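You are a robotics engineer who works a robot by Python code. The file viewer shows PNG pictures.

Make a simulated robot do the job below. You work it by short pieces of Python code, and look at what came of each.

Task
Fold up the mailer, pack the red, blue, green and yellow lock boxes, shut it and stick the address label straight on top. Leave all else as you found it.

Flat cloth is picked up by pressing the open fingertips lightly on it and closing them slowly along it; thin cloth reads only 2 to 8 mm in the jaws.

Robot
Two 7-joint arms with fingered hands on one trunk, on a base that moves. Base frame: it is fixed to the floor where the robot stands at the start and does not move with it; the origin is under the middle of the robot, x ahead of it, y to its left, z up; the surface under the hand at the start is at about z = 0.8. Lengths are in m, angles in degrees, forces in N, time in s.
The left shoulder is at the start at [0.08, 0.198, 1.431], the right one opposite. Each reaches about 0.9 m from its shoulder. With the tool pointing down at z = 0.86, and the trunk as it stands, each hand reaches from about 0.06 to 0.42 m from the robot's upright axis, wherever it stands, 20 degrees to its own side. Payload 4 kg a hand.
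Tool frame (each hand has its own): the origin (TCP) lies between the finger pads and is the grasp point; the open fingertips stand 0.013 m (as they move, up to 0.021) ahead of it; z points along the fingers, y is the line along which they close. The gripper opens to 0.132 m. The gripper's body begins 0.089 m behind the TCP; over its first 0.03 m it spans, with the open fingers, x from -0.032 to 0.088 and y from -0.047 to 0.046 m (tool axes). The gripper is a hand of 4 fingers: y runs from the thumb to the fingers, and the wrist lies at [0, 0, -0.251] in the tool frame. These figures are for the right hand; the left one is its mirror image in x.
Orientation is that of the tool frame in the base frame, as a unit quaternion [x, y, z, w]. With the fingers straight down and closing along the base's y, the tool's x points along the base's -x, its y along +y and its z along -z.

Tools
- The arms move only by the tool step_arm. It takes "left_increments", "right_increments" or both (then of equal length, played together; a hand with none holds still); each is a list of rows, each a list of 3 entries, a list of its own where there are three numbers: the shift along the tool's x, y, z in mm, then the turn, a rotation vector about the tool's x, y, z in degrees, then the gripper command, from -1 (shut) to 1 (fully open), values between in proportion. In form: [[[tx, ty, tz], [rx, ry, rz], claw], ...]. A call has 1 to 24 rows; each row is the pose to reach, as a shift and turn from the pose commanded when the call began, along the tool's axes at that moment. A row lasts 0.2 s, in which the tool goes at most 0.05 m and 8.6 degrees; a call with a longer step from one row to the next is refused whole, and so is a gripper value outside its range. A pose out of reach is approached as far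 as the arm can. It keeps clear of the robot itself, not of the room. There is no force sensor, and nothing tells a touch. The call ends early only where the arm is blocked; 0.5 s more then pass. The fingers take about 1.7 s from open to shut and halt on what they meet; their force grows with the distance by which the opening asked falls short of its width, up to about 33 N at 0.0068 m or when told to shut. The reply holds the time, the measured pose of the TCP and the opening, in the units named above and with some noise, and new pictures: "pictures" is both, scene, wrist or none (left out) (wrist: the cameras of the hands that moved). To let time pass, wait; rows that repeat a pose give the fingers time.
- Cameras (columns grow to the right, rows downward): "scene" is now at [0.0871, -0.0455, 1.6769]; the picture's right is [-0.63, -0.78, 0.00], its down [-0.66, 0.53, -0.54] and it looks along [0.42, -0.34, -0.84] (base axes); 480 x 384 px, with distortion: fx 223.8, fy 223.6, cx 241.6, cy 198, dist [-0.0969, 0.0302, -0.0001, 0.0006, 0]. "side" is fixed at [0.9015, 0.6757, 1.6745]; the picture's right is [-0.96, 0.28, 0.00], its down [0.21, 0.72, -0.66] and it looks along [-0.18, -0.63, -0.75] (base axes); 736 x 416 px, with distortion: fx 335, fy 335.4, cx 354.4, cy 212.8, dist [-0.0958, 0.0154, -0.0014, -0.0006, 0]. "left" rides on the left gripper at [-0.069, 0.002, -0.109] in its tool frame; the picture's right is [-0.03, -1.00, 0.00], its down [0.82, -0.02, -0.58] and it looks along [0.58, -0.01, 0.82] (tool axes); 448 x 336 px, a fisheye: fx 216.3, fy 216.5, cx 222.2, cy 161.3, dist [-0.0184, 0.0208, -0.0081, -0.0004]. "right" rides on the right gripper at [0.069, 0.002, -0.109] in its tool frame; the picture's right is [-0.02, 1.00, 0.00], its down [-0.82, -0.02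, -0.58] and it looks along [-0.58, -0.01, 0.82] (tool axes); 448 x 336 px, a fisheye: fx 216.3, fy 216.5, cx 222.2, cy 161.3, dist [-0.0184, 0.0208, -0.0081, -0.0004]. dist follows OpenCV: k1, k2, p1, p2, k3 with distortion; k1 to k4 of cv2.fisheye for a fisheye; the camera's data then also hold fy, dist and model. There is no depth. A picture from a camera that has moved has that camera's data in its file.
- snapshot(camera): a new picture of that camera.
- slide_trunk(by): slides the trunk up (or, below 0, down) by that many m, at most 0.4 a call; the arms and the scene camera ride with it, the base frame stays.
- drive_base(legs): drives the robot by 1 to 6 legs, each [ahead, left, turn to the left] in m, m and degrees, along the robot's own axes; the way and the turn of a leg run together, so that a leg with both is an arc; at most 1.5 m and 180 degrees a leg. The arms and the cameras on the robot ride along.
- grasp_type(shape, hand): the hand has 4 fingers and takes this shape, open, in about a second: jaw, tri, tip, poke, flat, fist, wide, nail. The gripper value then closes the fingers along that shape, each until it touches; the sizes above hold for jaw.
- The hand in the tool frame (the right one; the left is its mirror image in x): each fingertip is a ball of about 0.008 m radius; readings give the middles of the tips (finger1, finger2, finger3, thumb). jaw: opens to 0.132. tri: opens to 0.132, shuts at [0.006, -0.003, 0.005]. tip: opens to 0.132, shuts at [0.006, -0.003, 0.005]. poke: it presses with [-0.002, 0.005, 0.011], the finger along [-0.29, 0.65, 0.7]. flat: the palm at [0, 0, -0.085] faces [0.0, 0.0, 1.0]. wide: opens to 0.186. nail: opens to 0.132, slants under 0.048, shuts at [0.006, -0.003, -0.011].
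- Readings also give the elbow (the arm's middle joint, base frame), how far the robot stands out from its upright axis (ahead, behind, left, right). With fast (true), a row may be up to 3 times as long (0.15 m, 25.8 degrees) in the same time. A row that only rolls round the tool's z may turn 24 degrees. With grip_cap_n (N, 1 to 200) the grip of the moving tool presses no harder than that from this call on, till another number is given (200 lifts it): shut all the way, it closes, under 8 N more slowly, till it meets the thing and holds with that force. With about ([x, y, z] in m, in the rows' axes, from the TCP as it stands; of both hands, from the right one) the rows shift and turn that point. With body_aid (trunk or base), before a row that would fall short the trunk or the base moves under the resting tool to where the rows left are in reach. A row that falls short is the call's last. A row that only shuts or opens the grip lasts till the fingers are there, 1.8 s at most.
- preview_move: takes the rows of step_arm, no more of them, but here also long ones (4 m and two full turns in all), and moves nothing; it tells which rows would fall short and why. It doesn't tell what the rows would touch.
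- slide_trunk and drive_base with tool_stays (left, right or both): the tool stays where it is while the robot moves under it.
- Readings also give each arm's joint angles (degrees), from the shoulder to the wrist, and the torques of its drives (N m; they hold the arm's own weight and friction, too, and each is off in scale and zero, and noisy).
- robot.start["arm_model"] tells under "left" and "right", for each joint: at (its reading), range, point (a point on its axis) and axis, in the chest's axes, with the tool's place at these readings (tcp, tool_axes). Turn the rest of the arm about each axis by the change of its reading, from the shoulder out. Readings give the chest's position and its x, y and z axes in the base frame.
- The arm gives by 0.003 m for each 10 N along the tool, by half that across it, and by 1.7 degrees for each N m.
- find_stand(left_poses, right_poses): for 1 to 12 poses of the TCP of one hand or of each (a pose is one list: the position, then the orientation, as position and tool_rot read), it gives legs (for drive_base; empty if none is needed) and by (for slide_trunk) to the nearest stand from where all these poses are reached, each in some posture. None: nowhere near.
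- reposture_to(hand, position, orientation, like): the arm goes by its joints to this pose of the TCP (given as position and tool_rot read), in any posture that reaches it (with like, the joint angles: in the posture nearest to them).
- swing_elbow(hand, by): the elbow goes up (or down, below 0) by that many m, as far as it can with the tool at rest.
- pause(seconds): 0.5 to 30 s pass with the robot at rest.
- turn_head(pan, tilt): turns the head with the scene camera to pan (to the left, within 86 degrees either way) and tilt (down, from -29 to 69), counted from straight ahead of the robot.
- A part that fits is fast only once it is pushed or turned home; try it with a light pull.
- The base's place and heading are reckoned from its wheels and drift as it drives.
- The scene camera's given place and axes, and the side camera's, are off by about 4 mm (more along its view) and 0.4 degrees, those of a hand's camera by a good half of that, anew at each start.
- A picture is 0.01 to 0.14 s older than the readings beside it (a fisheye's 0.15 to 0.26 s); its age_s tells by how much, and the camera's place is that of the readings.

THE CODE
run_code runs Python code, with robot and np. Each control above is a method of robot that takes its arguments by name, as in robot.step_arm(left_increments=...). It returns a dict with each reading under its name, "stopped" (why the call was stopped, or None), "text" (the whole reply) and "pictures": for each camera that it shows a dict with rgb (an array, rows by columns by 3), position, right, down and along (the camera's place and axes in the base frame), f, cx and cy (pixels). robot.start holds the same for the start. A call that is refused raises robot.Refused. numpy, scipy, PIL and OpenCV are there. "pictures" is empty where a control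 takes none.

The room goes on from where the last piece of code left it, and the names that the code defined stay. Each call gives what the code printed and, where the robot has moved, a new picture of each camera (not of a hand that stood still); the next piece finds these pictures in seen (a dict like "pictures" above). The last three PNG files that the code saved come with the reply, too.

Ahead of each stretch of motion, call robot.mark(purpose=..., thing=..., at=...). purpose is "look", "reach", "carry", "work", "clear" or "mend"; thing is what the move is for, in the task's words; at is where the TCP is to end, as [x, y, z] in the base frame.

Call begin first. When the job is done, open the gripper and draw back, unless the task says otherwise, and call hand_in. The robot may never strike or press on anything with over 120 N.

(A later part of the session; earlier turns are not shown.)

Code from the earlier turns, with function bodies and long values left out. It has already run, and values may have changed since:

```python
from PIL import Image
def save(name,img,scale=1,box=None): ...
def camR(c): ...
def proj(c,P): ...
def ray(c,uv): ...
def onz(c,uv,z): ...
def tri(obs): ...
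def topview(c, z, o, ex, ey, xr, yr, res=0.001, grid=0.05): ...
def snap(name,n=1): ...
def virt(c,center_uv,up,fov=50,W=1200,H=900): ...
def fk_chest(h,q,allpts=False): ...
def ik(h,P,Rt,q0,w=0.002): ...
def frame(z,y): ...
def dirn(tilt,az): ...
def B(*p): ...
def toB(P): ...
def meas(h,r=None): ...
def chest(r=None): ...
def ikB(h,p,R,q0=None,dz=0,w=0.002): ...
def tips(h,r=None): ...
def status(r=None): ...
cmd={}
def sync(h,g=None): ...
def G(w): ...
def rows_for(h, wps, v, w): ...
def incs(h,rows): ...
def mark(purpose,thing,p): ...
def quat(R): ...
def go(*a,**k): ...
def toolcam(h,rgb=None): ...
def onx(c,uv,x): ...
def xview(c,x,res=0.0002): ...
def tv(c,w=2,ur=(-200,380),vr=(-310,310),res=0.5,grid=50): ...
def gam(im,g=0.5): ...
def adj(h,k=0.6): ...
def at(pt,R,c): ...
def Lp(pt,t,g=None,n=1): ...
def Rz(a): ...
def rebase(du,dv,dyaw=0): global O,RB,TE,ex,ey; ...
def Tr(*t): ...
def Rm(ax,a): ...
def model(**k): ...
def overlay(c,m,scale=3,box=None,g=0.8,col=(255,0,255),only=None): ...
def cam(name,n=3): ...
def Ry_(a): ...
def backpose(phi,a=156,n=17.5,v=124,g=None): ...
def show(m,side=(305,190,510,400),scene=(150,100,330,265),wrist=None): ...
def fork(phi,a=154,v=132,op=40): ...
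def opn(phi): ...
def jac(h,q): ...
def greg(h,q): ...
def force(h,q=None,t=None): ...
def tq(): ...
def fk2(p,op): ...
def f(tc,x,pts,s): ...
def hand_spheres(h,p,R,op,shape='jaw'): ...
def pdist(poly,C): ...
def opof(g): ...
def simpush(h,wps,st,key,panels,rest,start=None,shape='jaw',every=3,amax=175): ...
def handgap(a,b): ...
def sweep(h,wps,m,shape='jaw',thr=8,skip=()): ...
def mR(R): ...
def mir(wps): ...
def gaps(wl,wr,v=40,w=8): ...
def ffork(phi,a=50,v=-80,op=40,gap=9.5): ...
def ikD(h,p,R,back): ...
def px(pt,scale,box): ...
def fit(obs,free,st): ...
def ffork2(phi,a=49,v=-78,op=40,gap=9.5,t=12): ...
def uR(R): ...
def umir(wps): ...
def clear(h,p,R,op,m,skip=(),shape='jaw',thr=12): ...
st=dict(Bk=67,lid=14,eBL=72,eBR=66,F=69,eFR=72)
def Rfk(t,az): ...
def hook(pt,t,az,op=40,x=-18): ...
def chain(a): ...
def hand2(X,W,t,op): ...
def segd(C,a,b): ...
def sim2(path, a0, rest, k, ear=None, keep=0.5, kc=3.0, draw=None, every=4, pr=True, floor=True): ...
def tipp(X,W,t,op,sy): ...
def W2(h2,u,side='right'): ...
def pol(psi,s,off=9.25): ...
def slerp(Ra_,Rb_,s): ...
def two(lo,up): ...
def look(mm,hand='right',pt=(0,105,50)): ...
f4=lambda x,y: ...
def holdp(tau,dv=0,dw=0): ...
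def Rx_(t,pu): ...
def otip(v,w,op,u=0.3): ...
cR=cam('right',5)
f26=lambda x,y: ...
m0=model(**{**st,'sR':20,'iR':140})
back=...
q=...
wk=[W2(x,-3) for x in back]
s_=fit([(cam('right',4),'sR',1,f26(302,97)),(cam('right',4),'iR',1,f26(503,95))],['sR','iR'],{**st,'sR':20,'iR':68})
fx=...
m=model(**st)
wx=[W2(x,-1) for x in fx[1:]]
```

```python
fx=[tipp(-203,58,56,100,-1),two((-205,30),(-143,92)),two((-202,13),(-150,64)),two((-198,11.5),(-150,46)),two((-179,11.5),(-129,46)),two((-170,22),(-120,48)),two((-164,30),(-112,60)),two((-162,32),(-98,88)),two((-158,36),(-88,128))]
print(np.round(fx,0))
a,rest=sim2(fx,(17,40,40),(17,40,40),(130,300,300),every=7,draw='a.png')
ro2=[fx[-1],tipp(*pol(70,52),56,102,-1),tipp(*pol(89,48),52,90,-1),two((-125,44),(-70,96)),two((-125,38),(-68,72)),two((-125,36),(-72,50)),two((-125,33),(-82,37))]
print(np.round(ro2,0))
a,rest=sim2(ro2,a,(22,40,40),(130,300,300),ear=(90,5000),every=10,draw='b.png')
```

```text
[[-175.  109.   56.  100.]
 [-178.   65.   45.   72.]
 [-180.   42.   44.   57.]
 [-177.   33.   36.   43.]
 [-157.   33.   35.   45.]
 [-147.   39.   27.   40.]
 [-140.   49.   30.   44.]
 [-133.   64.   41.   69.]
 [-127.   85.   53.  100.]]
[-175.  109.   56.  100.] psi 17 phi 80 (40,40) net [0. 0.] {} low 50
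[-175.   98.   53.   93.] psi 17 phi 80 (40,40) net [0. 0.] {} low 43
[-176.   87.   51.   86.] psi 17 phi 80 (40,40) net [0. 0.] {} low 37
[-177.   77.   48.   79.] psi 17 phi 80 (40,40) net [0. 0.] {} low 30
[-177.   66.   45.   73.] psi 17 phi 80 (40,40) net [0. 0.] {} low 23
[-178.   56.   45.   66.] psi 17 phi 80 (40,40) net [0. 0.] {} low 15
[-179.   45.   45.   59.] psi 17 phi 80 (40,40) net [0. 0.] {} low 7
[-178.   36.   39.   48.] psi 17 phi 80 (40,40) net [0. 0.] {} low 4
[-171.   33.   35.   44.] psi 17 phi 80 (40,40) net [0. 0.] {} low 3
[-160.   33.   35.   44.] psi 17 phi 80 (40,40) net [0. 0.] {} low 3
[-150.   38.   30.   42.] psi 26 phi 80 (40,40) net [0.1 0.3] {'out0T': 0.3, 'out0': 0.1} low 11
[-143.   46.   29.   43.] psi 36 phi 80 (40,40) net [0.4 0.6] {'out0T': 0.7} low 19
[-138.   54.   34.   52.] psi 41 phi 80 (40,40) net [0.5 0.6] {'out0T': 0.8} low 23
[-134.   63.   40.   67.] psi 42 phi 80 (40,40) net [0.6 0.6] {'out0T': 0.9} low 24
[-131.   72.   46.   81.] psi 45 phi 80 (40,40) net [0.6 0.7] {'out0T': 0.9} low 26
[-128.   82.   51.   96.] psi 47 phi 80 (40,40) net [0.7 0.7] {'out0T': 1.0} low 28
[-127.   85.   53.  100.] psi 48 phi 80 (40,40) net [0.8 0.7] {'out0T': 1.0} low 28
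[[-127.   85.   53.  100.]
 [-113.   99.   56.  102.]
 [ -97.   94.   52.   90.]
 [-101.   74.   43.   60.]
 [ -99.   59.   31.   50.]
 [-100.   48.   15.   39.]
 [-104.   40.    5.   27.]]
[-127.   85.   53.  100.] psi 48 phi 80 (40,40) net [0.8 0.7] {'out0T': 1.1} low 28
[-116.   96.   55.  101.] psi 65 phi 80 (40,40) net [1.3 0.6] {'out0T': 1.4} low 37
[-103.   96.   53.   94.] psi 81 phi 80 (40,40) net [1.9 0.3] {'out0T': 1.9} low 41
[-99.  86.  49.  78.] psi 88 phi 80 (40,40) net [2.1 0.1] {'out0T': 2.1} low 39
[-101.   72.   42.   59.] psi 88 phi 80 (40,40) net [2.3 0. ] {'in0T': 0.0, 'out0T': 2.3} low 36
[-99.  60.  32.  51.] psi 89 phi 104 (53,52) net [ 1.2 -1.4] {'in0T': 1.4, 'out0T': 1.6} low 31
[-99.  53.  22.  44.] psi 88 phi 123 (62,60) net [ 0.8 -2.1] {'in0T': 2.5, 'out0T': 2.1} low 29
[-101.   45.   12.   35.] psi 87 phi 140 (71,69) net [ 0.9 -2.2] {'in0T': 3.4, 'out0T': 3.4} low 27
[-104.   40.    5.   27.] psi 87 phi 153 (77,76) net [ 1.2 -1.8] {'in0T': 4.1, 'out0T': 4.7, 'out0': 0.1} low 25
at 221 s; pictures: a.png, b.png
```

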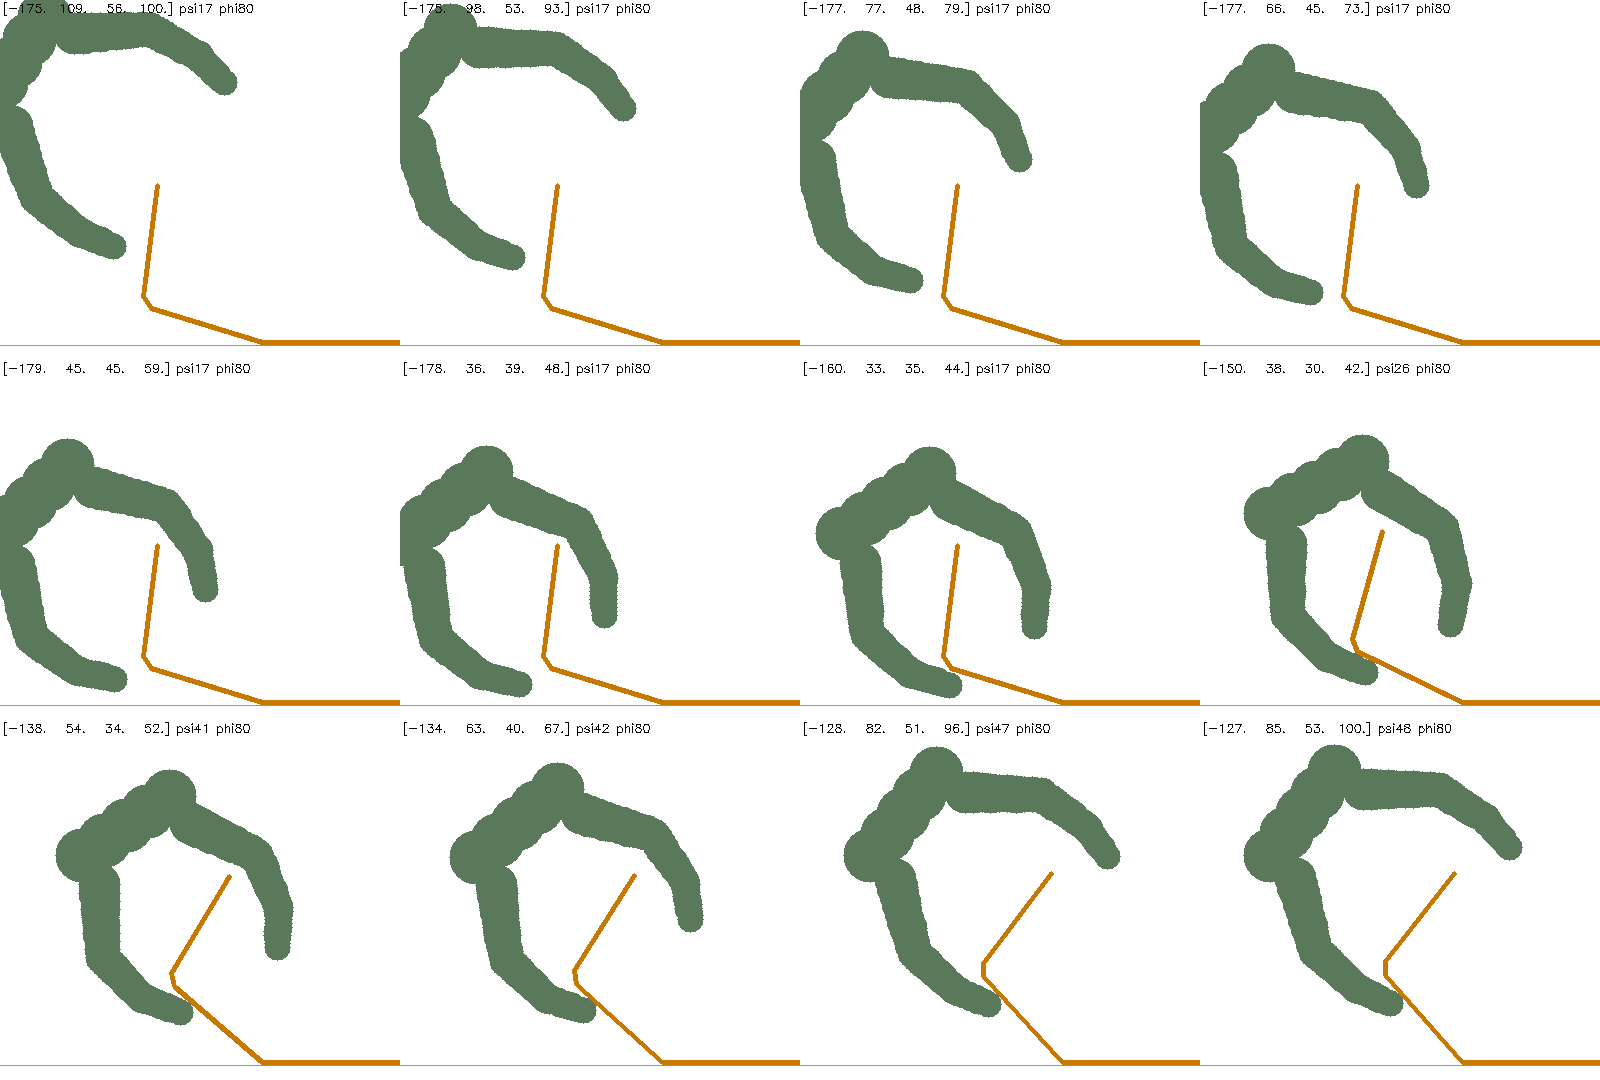

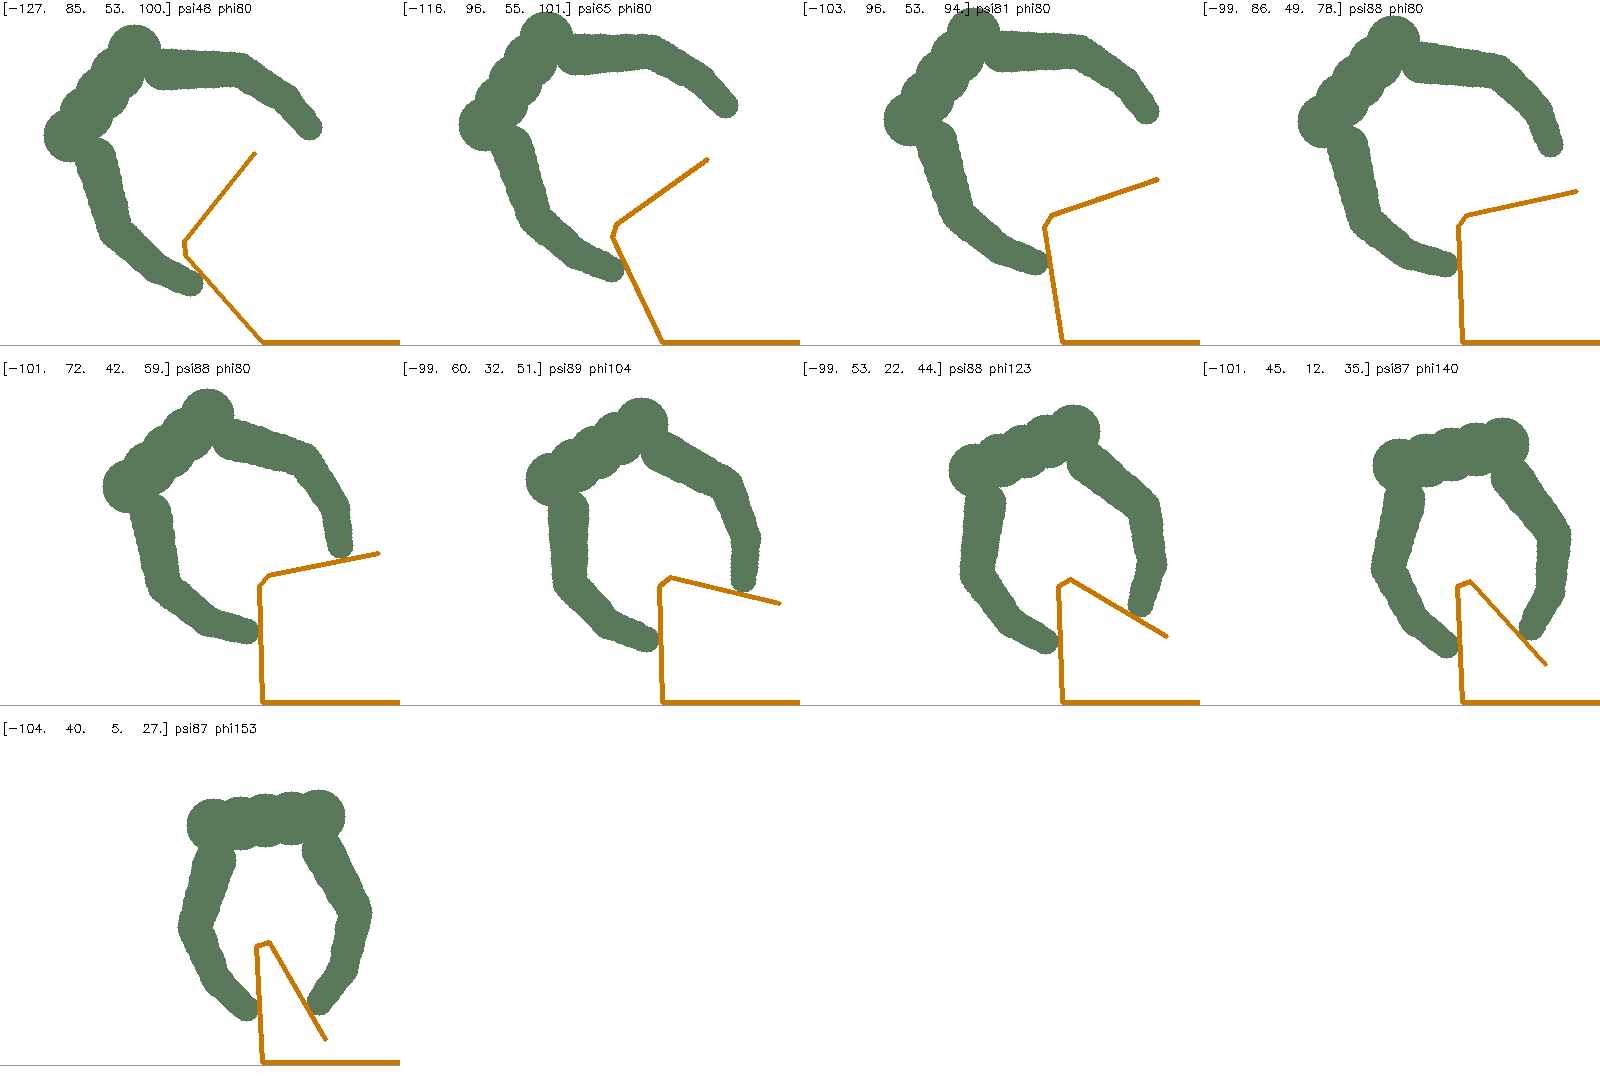

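```python
wx=[W2(x,-1) for x in fx[1:]]
mark('mend','mailer: right ears and side wall',wx[3][0])
go(right=[wx[0]+(3,),wx[1]+(3,),wx[2]+(3,)],v=16); tq(); t_=tips('right'); print(t_.round(1))
if np.abs(t_[:2,1]+150).max()<5 and np.abs(t_[2:,2]-11.5).max()<3:
    go(right=[wx[3]+(4,)]); tq(); print(tips('right').round(1))
m=model(**{**st,'sR':20,'eFR':85,'eBR':85})
Image.fromarray(overlay(cam('right',4),m,2.6,g=0.7)).save('a.png')
Image.fromarray(overlay(cam('scene',5),m,9,(190,85,310,200))).save('c.png')
```

```text
right cmd [  -1.  -176.9   32.8] err [-0.1 -0.8  0.6] [ 0.1 -0.2 -0.3] w 0.0391 q [15.0, 27.0, 29.9, 33.4, 79.4, -127.4, -61.5]
F left [-0.4  3.3  9. ] [ 0.01 -0.01 -0.  ]  F right [ 0.3 -0.  -1.9] [ 0.05 -0.07 -0.05]
[[ -18.8 -153.2   44. ]
 [  17.6 -152.9   45. ]
 [  17.  -197.1   14.2]
 [ -19.2 -197.2   13.2]]
right cmd [  -1.  -156.8   32.9] err [ 0.3 -0.3 -0.6] [ 0.2  0.2 -0.2] w 0.0449 q [12.6, 24.3, 32.0, 35.2, 78.5, -126.7, -59.3]
F left [-0.5  3.3  9.3] [-0.08 -0.04 -0.04]  F right [-0.1 -1.  -1.6] [ 0.14 -0.   -0.01]
[[ -18.1 -130.4   45.3]
 [  18.2 -129.7   45.1]
 [  17.1 -178.9   11.3]
 [ -18.6 -178.7   11. ]]
at 224 s; pictures: scene, right, side, a.png, c.png
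```

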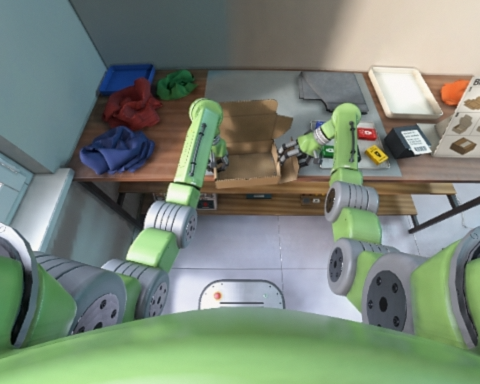

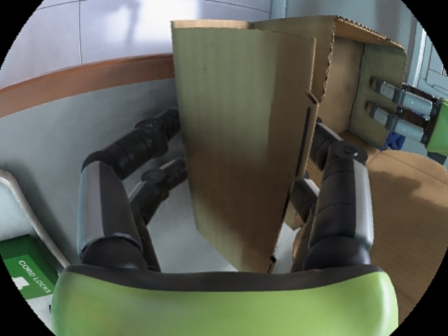

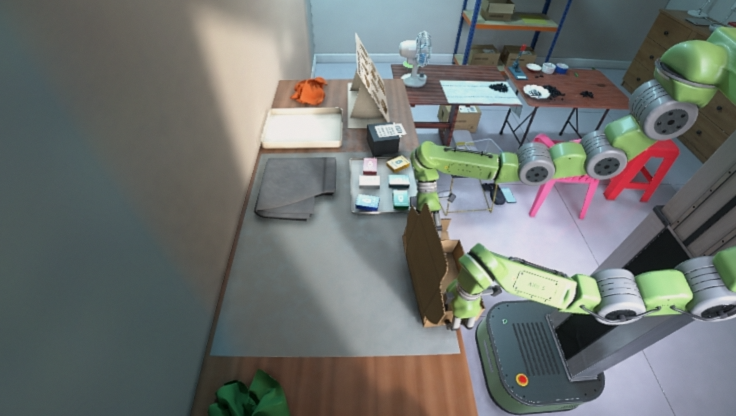

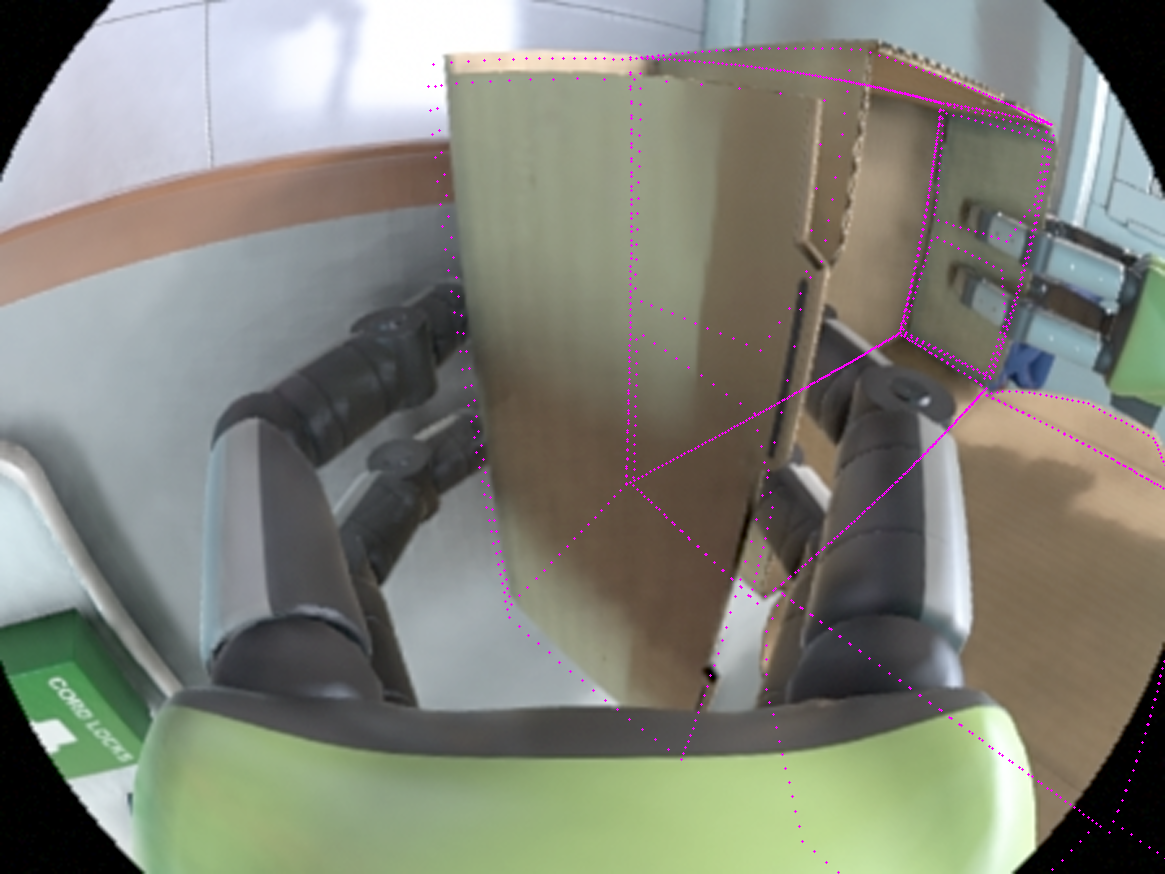

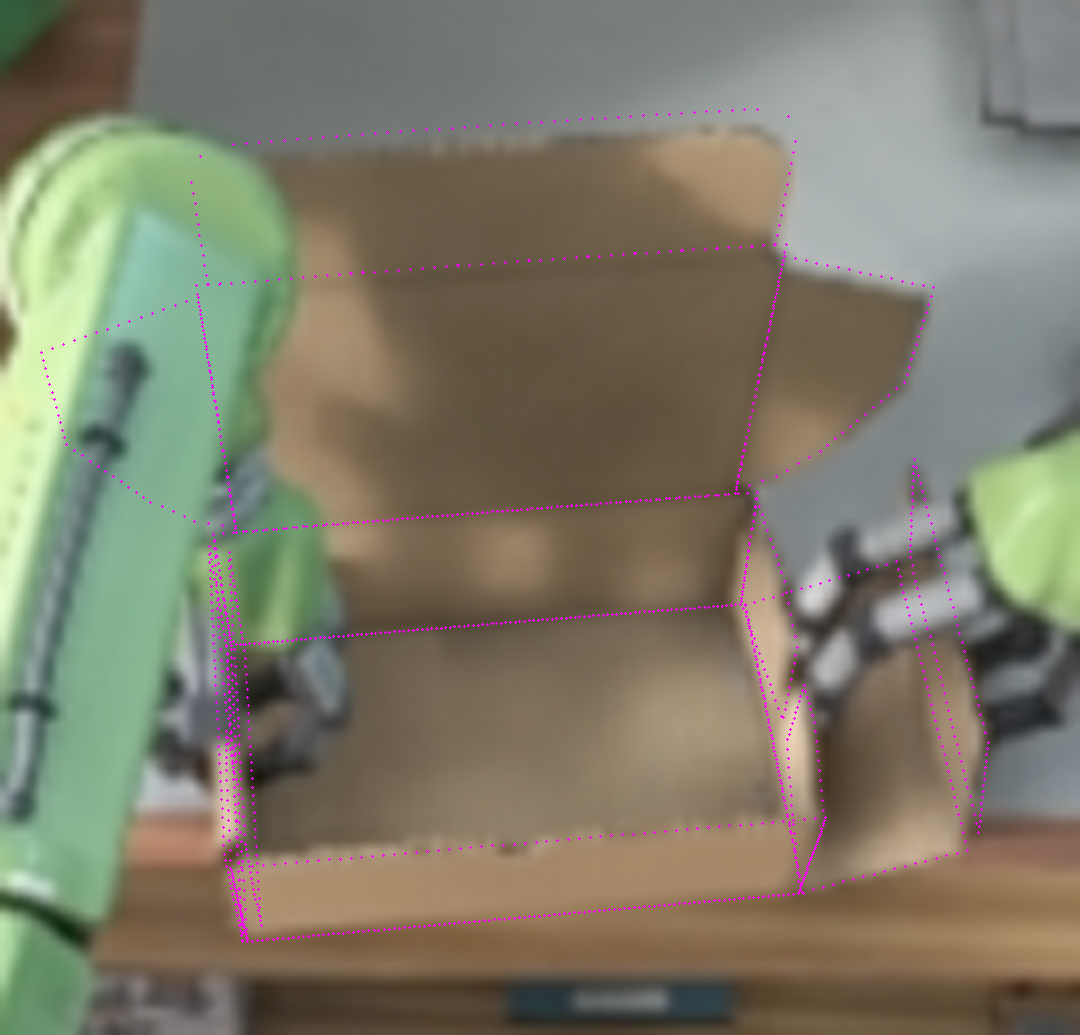

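```python
w2_=[W2(x,-2) for x in ro2[1:]]
mark('work','mailer: right side wall',w2_[1][0])
go(right=[wx[4]+(3,),wx[5]+(3,),wx[6]+(3,),wx[7]+(3,)]); tq(); print(tips('right').round(1))
c=cam('right',3); Image.fromarray(overlay(c,model(**{**st,'sR':48,'eFR':85,'eBR':85}),2.2,g=0.7)).save('b.png')
e=toB(meas('right')[0])-cmd['right'][0]
if np.linalg.norm(e)<4:
    go(right=[w2_[0]+(4,),w2_[1]+(4,)]); tq(); print(tips('right').round(1))
m=model(**{**st,'sR':88,'eFR':90,'eBR':90})
Image.fromarray(overlay(cam('right',4),m,2.6,g=0.7)).save('a.png')
Image.fromarray(overlay(cam('scene',5),m,9,(190,85,310,200))).save('c.png')
```

```text
right cmd [  -1. -127.   85.] err [ 0.3  0.1 -1.2] [ 0.2 -0.1 -0.1] w 0.0963 q [15.3, 26.6, 35.0, 26.1, 99.3, -132.7, -56.2]
F left [-0.5  3.5  9.3] [-0.2  -0.02 -0.01]  F right [-0.8  0.4 -2.9] [ 0.14 -0.03 -0.07]
[[ -18.7  -88.3  126.6]
 [  17.3  -89.   127.1]
 [  17.1 -159.    33.8]
 [ -19.6 -160.8   30.7]]
right cmd [ -2.  -96.9  94.2] err [ 1.4 -2.3  0.7] [-0.1  0.2 -0.3] w 0.0695 q [12.1, 21.6, 40.5, 28.9, 98.9, -131.8, -52.1]
F left [-0.5  5.7  9.7] [0.   0.06 0.01]  F right [-0.7 -5.9 -1.6] [0.13 0.01 0.05]
[[ -19.2  -71.1  123.6]
 [  17.6  -71.2  122.6]
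 [  16.2 -123.7   56.4]
 [ -19.4 -123.    56.7]]
at 229 s; pictures: scene, right, side, b.png, a.png, c.png
```

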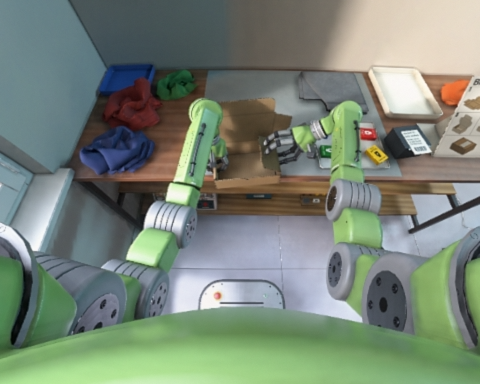

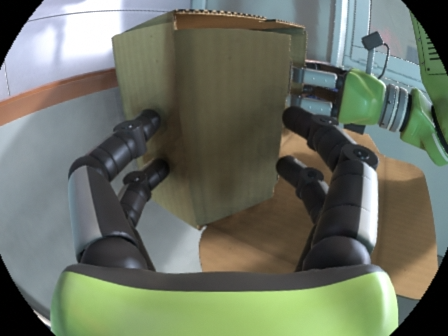

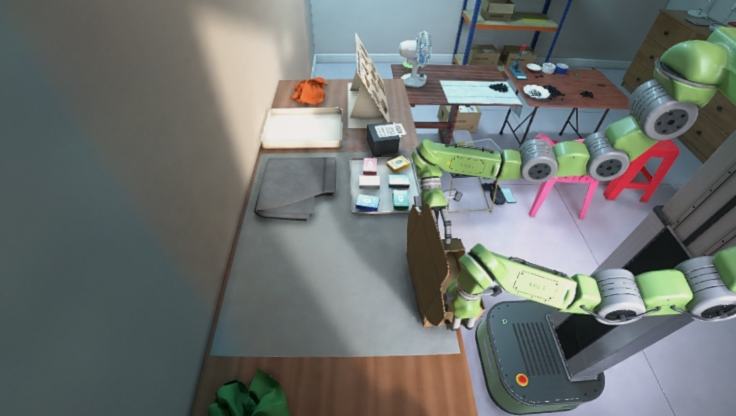

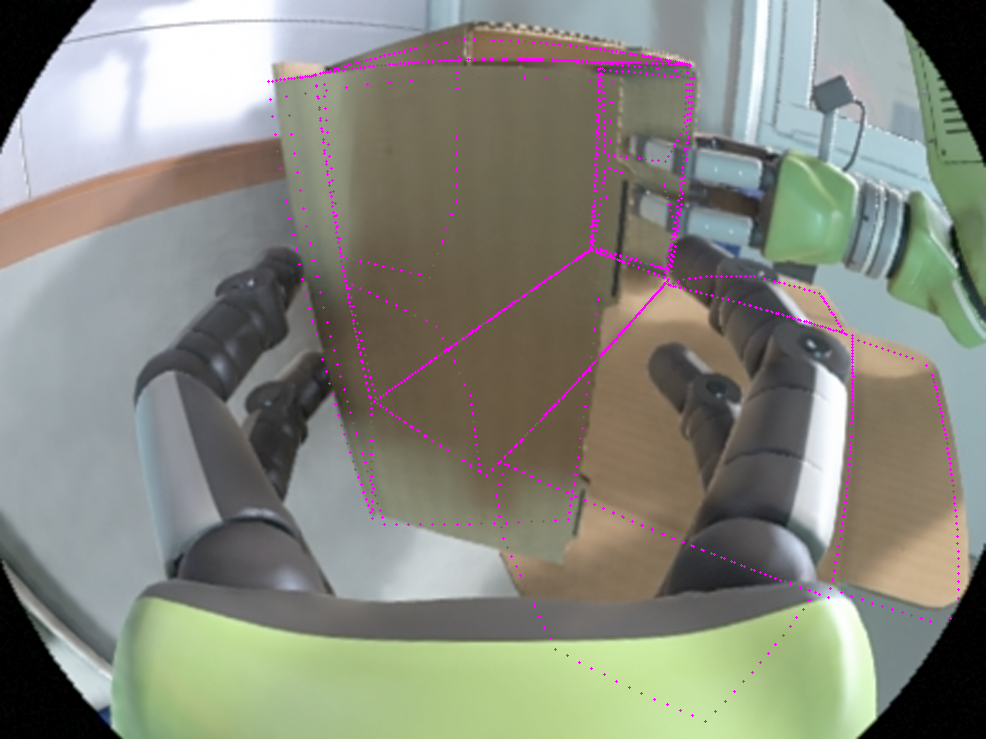

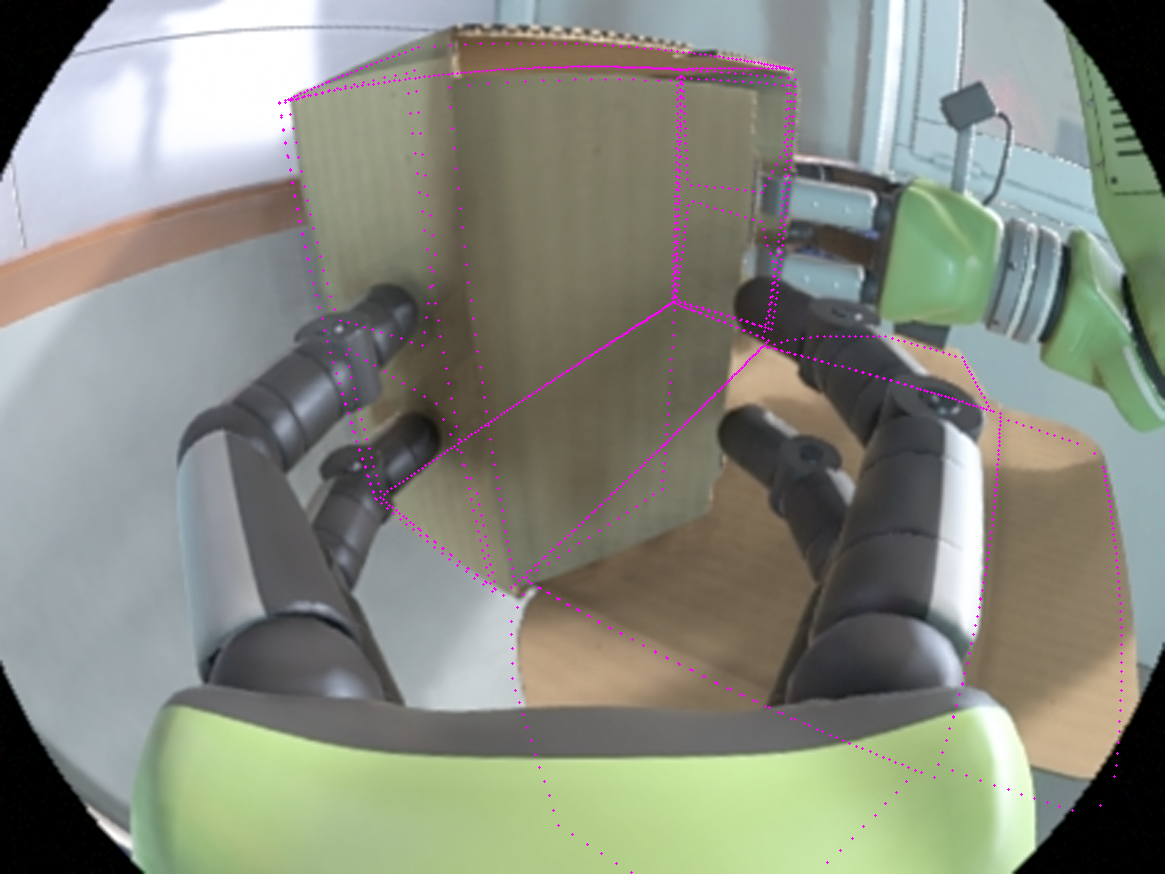

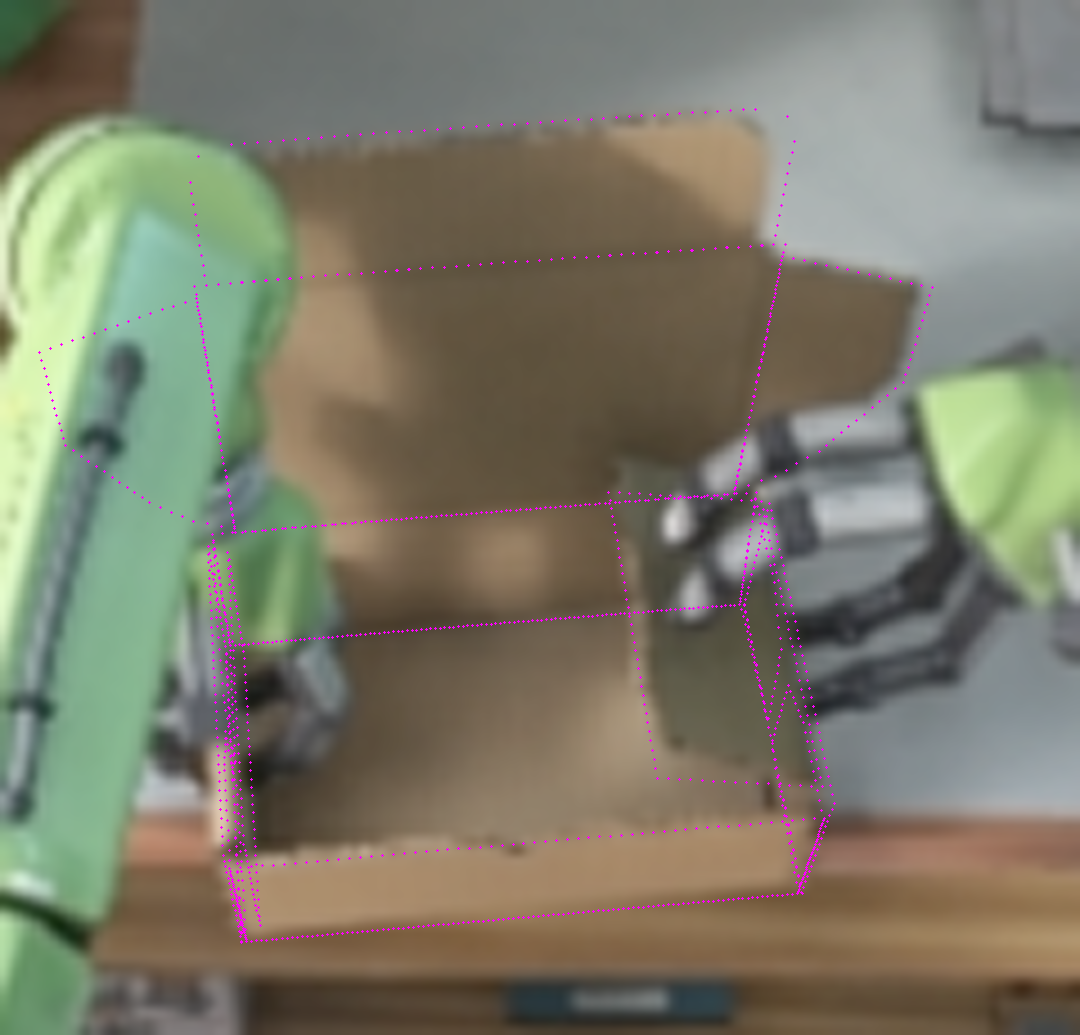

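```python
r4=[two((-125.5,45),(-71,101)),two((-125.5,39),(-68,75)),two((-125.5,36),(-72,51)),two((-125.5,34),(-82,37))]
wl=[W2(x,-1)+(4,) for x in r4]; gaps(None,wl)
mark('work','mailer: right inner wall',wl[-1][0])
go(right=wl[:2]); tq(); print(tips('right').round(1))
if force('right')[0][2]<10:
    go(right=wl[2:]); tq(); print(tips('right').round(1))
m=model(**{**st,'sR':90,'iR':165,'eFR':90,'eBR':90})
Image.fromarray(overlay(cam('right',4),m,2.6,g=0.7)).save('a.png')
Image.fromarray(overlay(cam('left',4),m,4,(0,40,160,280),g=0.7)).save('b.png')
Image.fromarray(overlay(cam('scene',5),m,9,(190,85,310,200))).save('c.png')
```

```text
hand gaps [119, 123, 125, 127, 125, 123, 122, 120, 118, 117, 115, 115, 115, 114, 112, 111]
right cmd [ -1.  -99.4  61.2] err [0.1 0.2 1.8] [ 0.1 -0.2 -0.2] w 0.0504 q [5.4, 16.8, 40.8, 41.3, 78.9, -129.3, -48.1]
F left [0.  2.1 8.8] [-0.03  0.04 -0.01]  F right [ 0.9 -0.9 -0.1] [ 0.08 -0.08 -0.01]
[[ -18.5  -71.4   76.4]
 [  16.7  -71.    75.3]
 [  17.1 -126.3   40.1]
 [ -19.1 -125.7   41. ]]
right cmd [  -1.  -104.1   40.5] err [0.  0.2 3. ] [ 0.1 -0.1 -0.3] w 0.0342 q [-7.0, 14.9, 41.3, 47.3, 50.9, -129.5, -40.9]
F left [1.1 1.  8.3] [-0.01  0.03 -0.02]  F right [-0.2  1.2  2.5] [ 0.06 -0.05 -0.06]
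[[ -18.7  -83.5   41.6]
 [  17.2  -85.4   42. ]
 [  16.7 -125.5   37.4]
 [ -19.3 -126.1   37.5]]
at 235 s; pictures: scene, right, side, a.png, b.png, c.png
```

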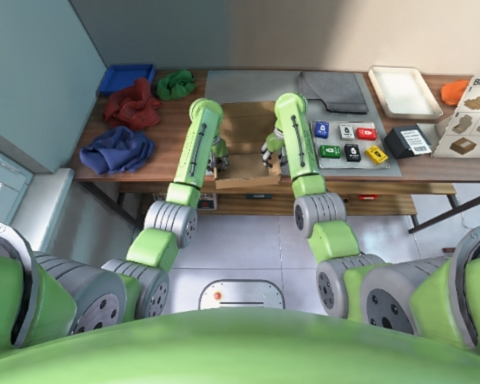

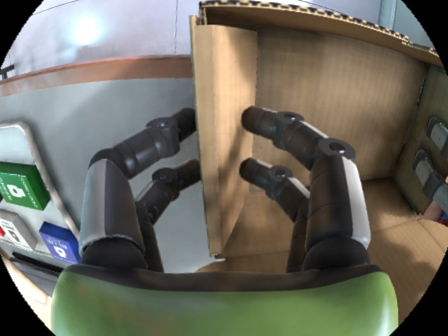

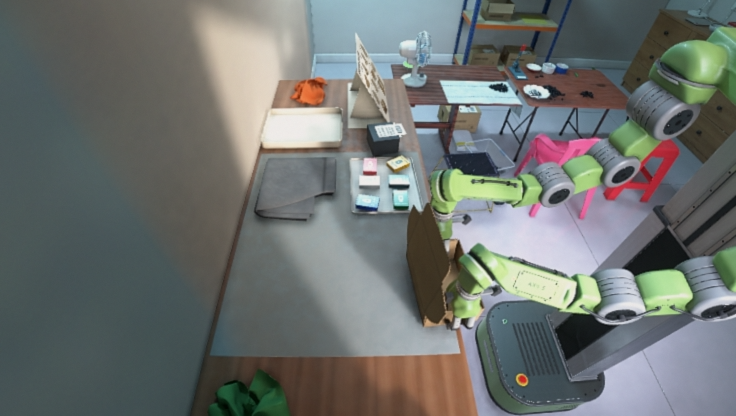

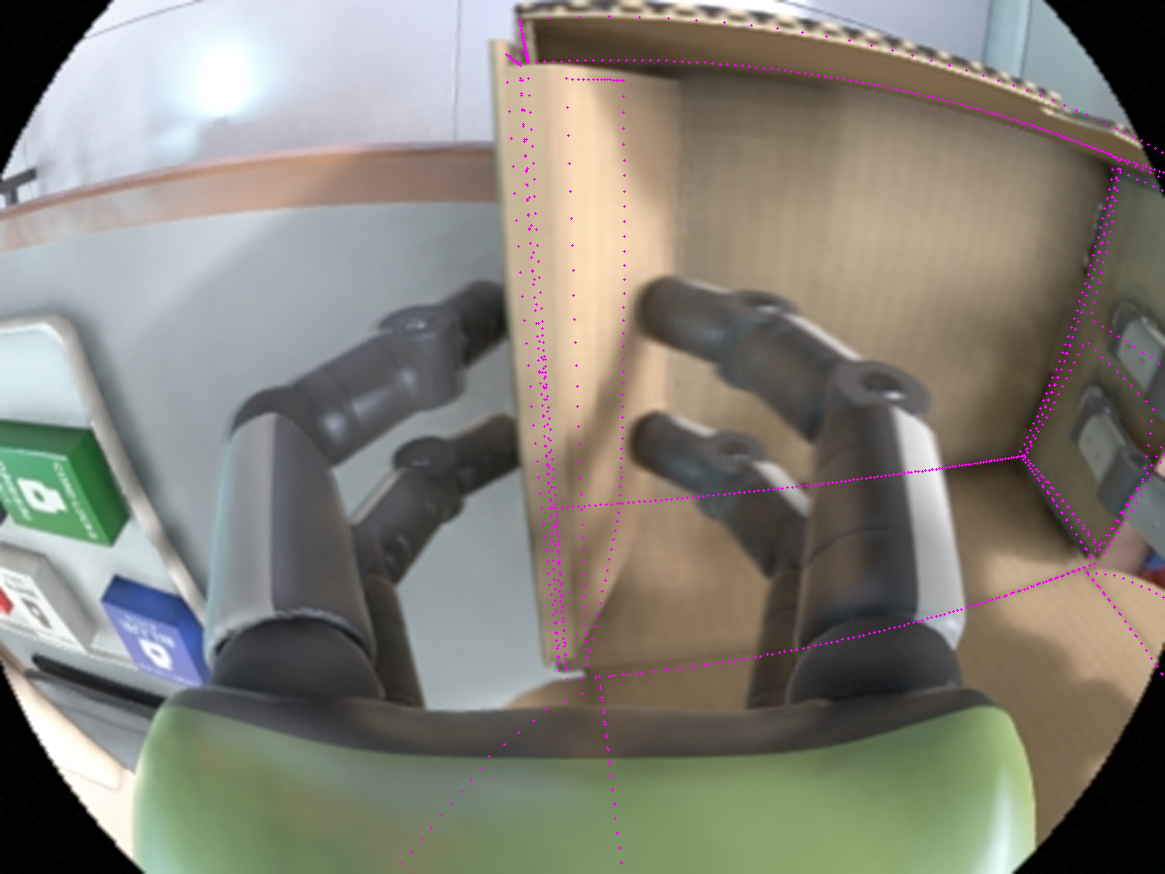

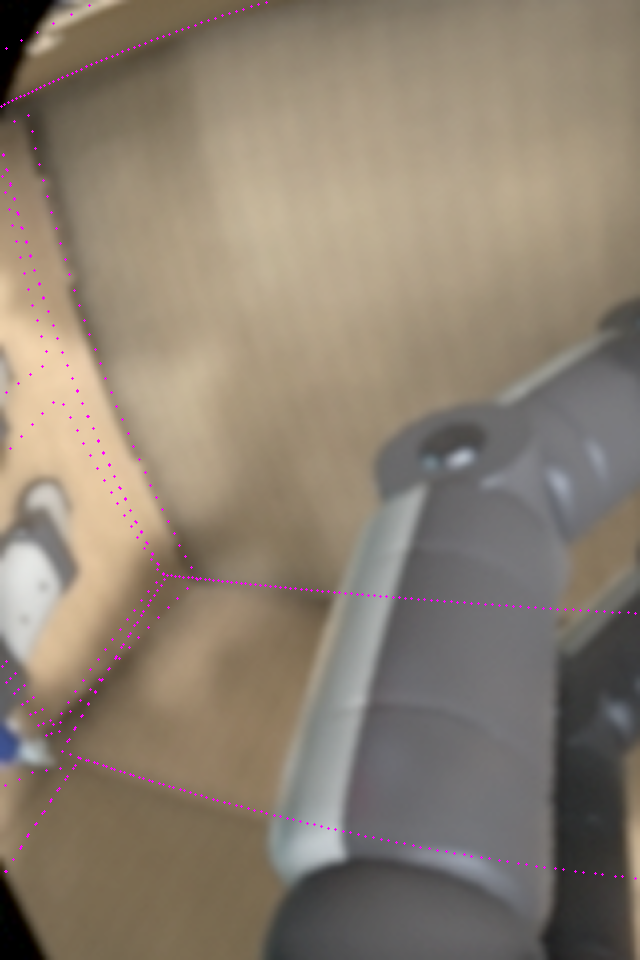

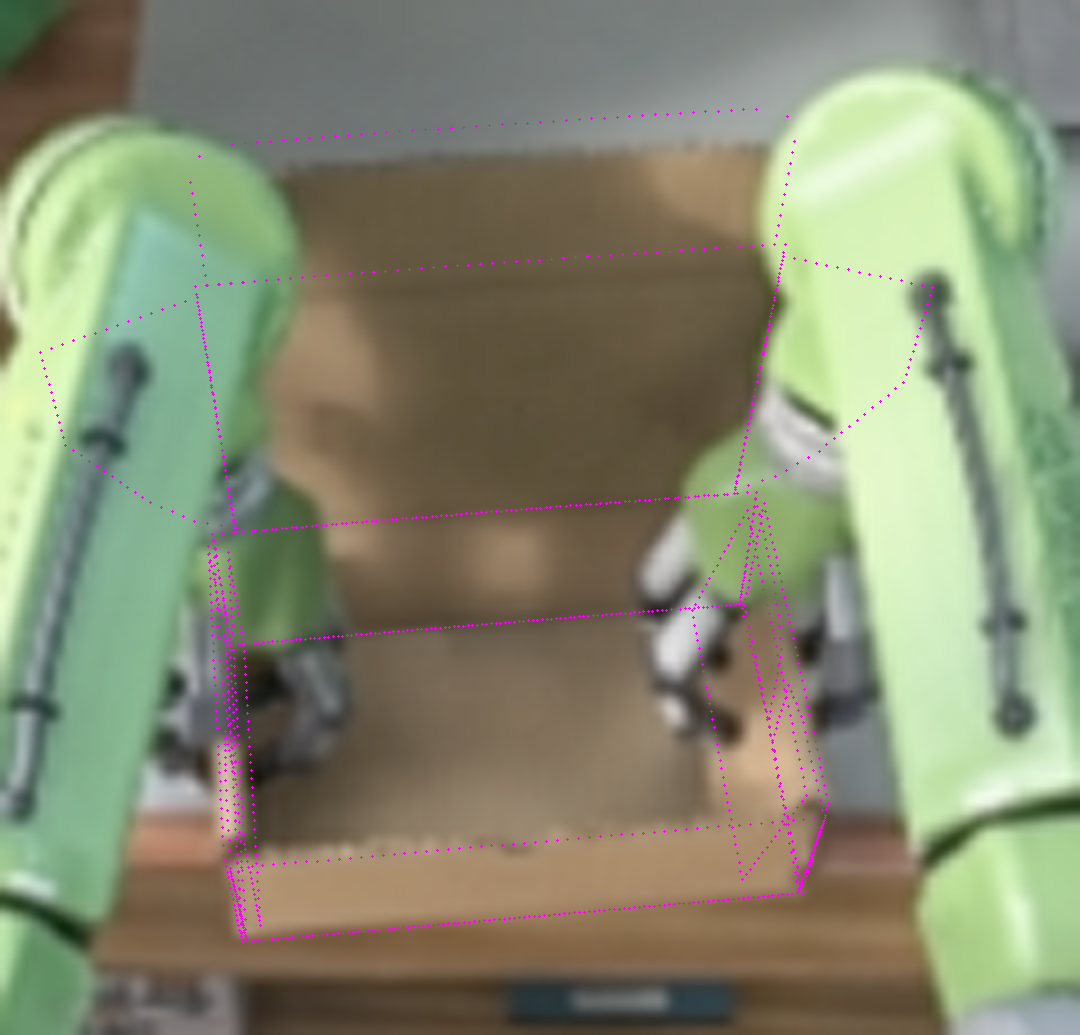

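```python
Rr0=Rfk(0,90)
mark('work','mailer: right inner wall tabs',(-1,-112,33))
go(right=[((-1,-109,39),Rfk(2,90),G(14),3),((-1,-112,38),Rr0,-1,3),(None,None,None,2)],grip_cap_n=22); tq(); print(tips('right').round(1))
p=toB(meas('right')[0])
go(right=[((-1,p[1],p[2]-8),Rr0,-1,4)]); tq(); print(tips('right').round(1))
m=model(**{**st,'sR':90,'iR':180,'eFR':90,'eBR':90})
Image.fromarray(overlay(cam('right',4),m,2.6,g=0.7)).save('a.png')
Image.fromarray(overlay(cam('left',5),{},6,(0,60,110,260),g=0.7)).save('b.png')
Image.fromarray(overlay(cam('right',5),{},6,(350,40,448,240),g=0.6)).save('c.png')
```

```text
right cmd [  -1. -112.   38.] err [-0.4  3.3  1.6] [ 0.5 -0.1 -0.1] w 0.0255 q [-8.1, 15.4, 40.4, 47.4, 47.1, -129.3, -40.9]
F left [ 1.  -0.7  7.8] [-0.03 -0.1  -0.01]  F right [-2.4  5.6  5.5] [ 0.2  -0.09 -0.03]
[[ -19.2  -96.5   37.6]
 [  17.1  -96.5   38. ]
 [  16.9 -124.8   36.8]
 [ -18.6 -124.4   36.2]]
right cmd [  -1.  -108.7   31.6] err [ 0.  -2.3  6.1] [-0.2 -0.1 -0.3] w 0.0226 q [-8.3, 15.5, 39.8, 47.5, 46.0, -128.6, -41.1]
F left [0.1 3.3 8.1] [-0.08 -0.08  0.06]  F right [-4.1 -5.3 12.1] [ 0.18 -0.06 -0.09]
[[ -18.7 -103.8   37.5]
 [  17.4 -104.8   37.9]
 [  16.  -123.3   36.8]
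 [ -19.  -122.6   37.1]]
at 237 s; pictures: scene, right, side, a.png, b.png, c.png
```

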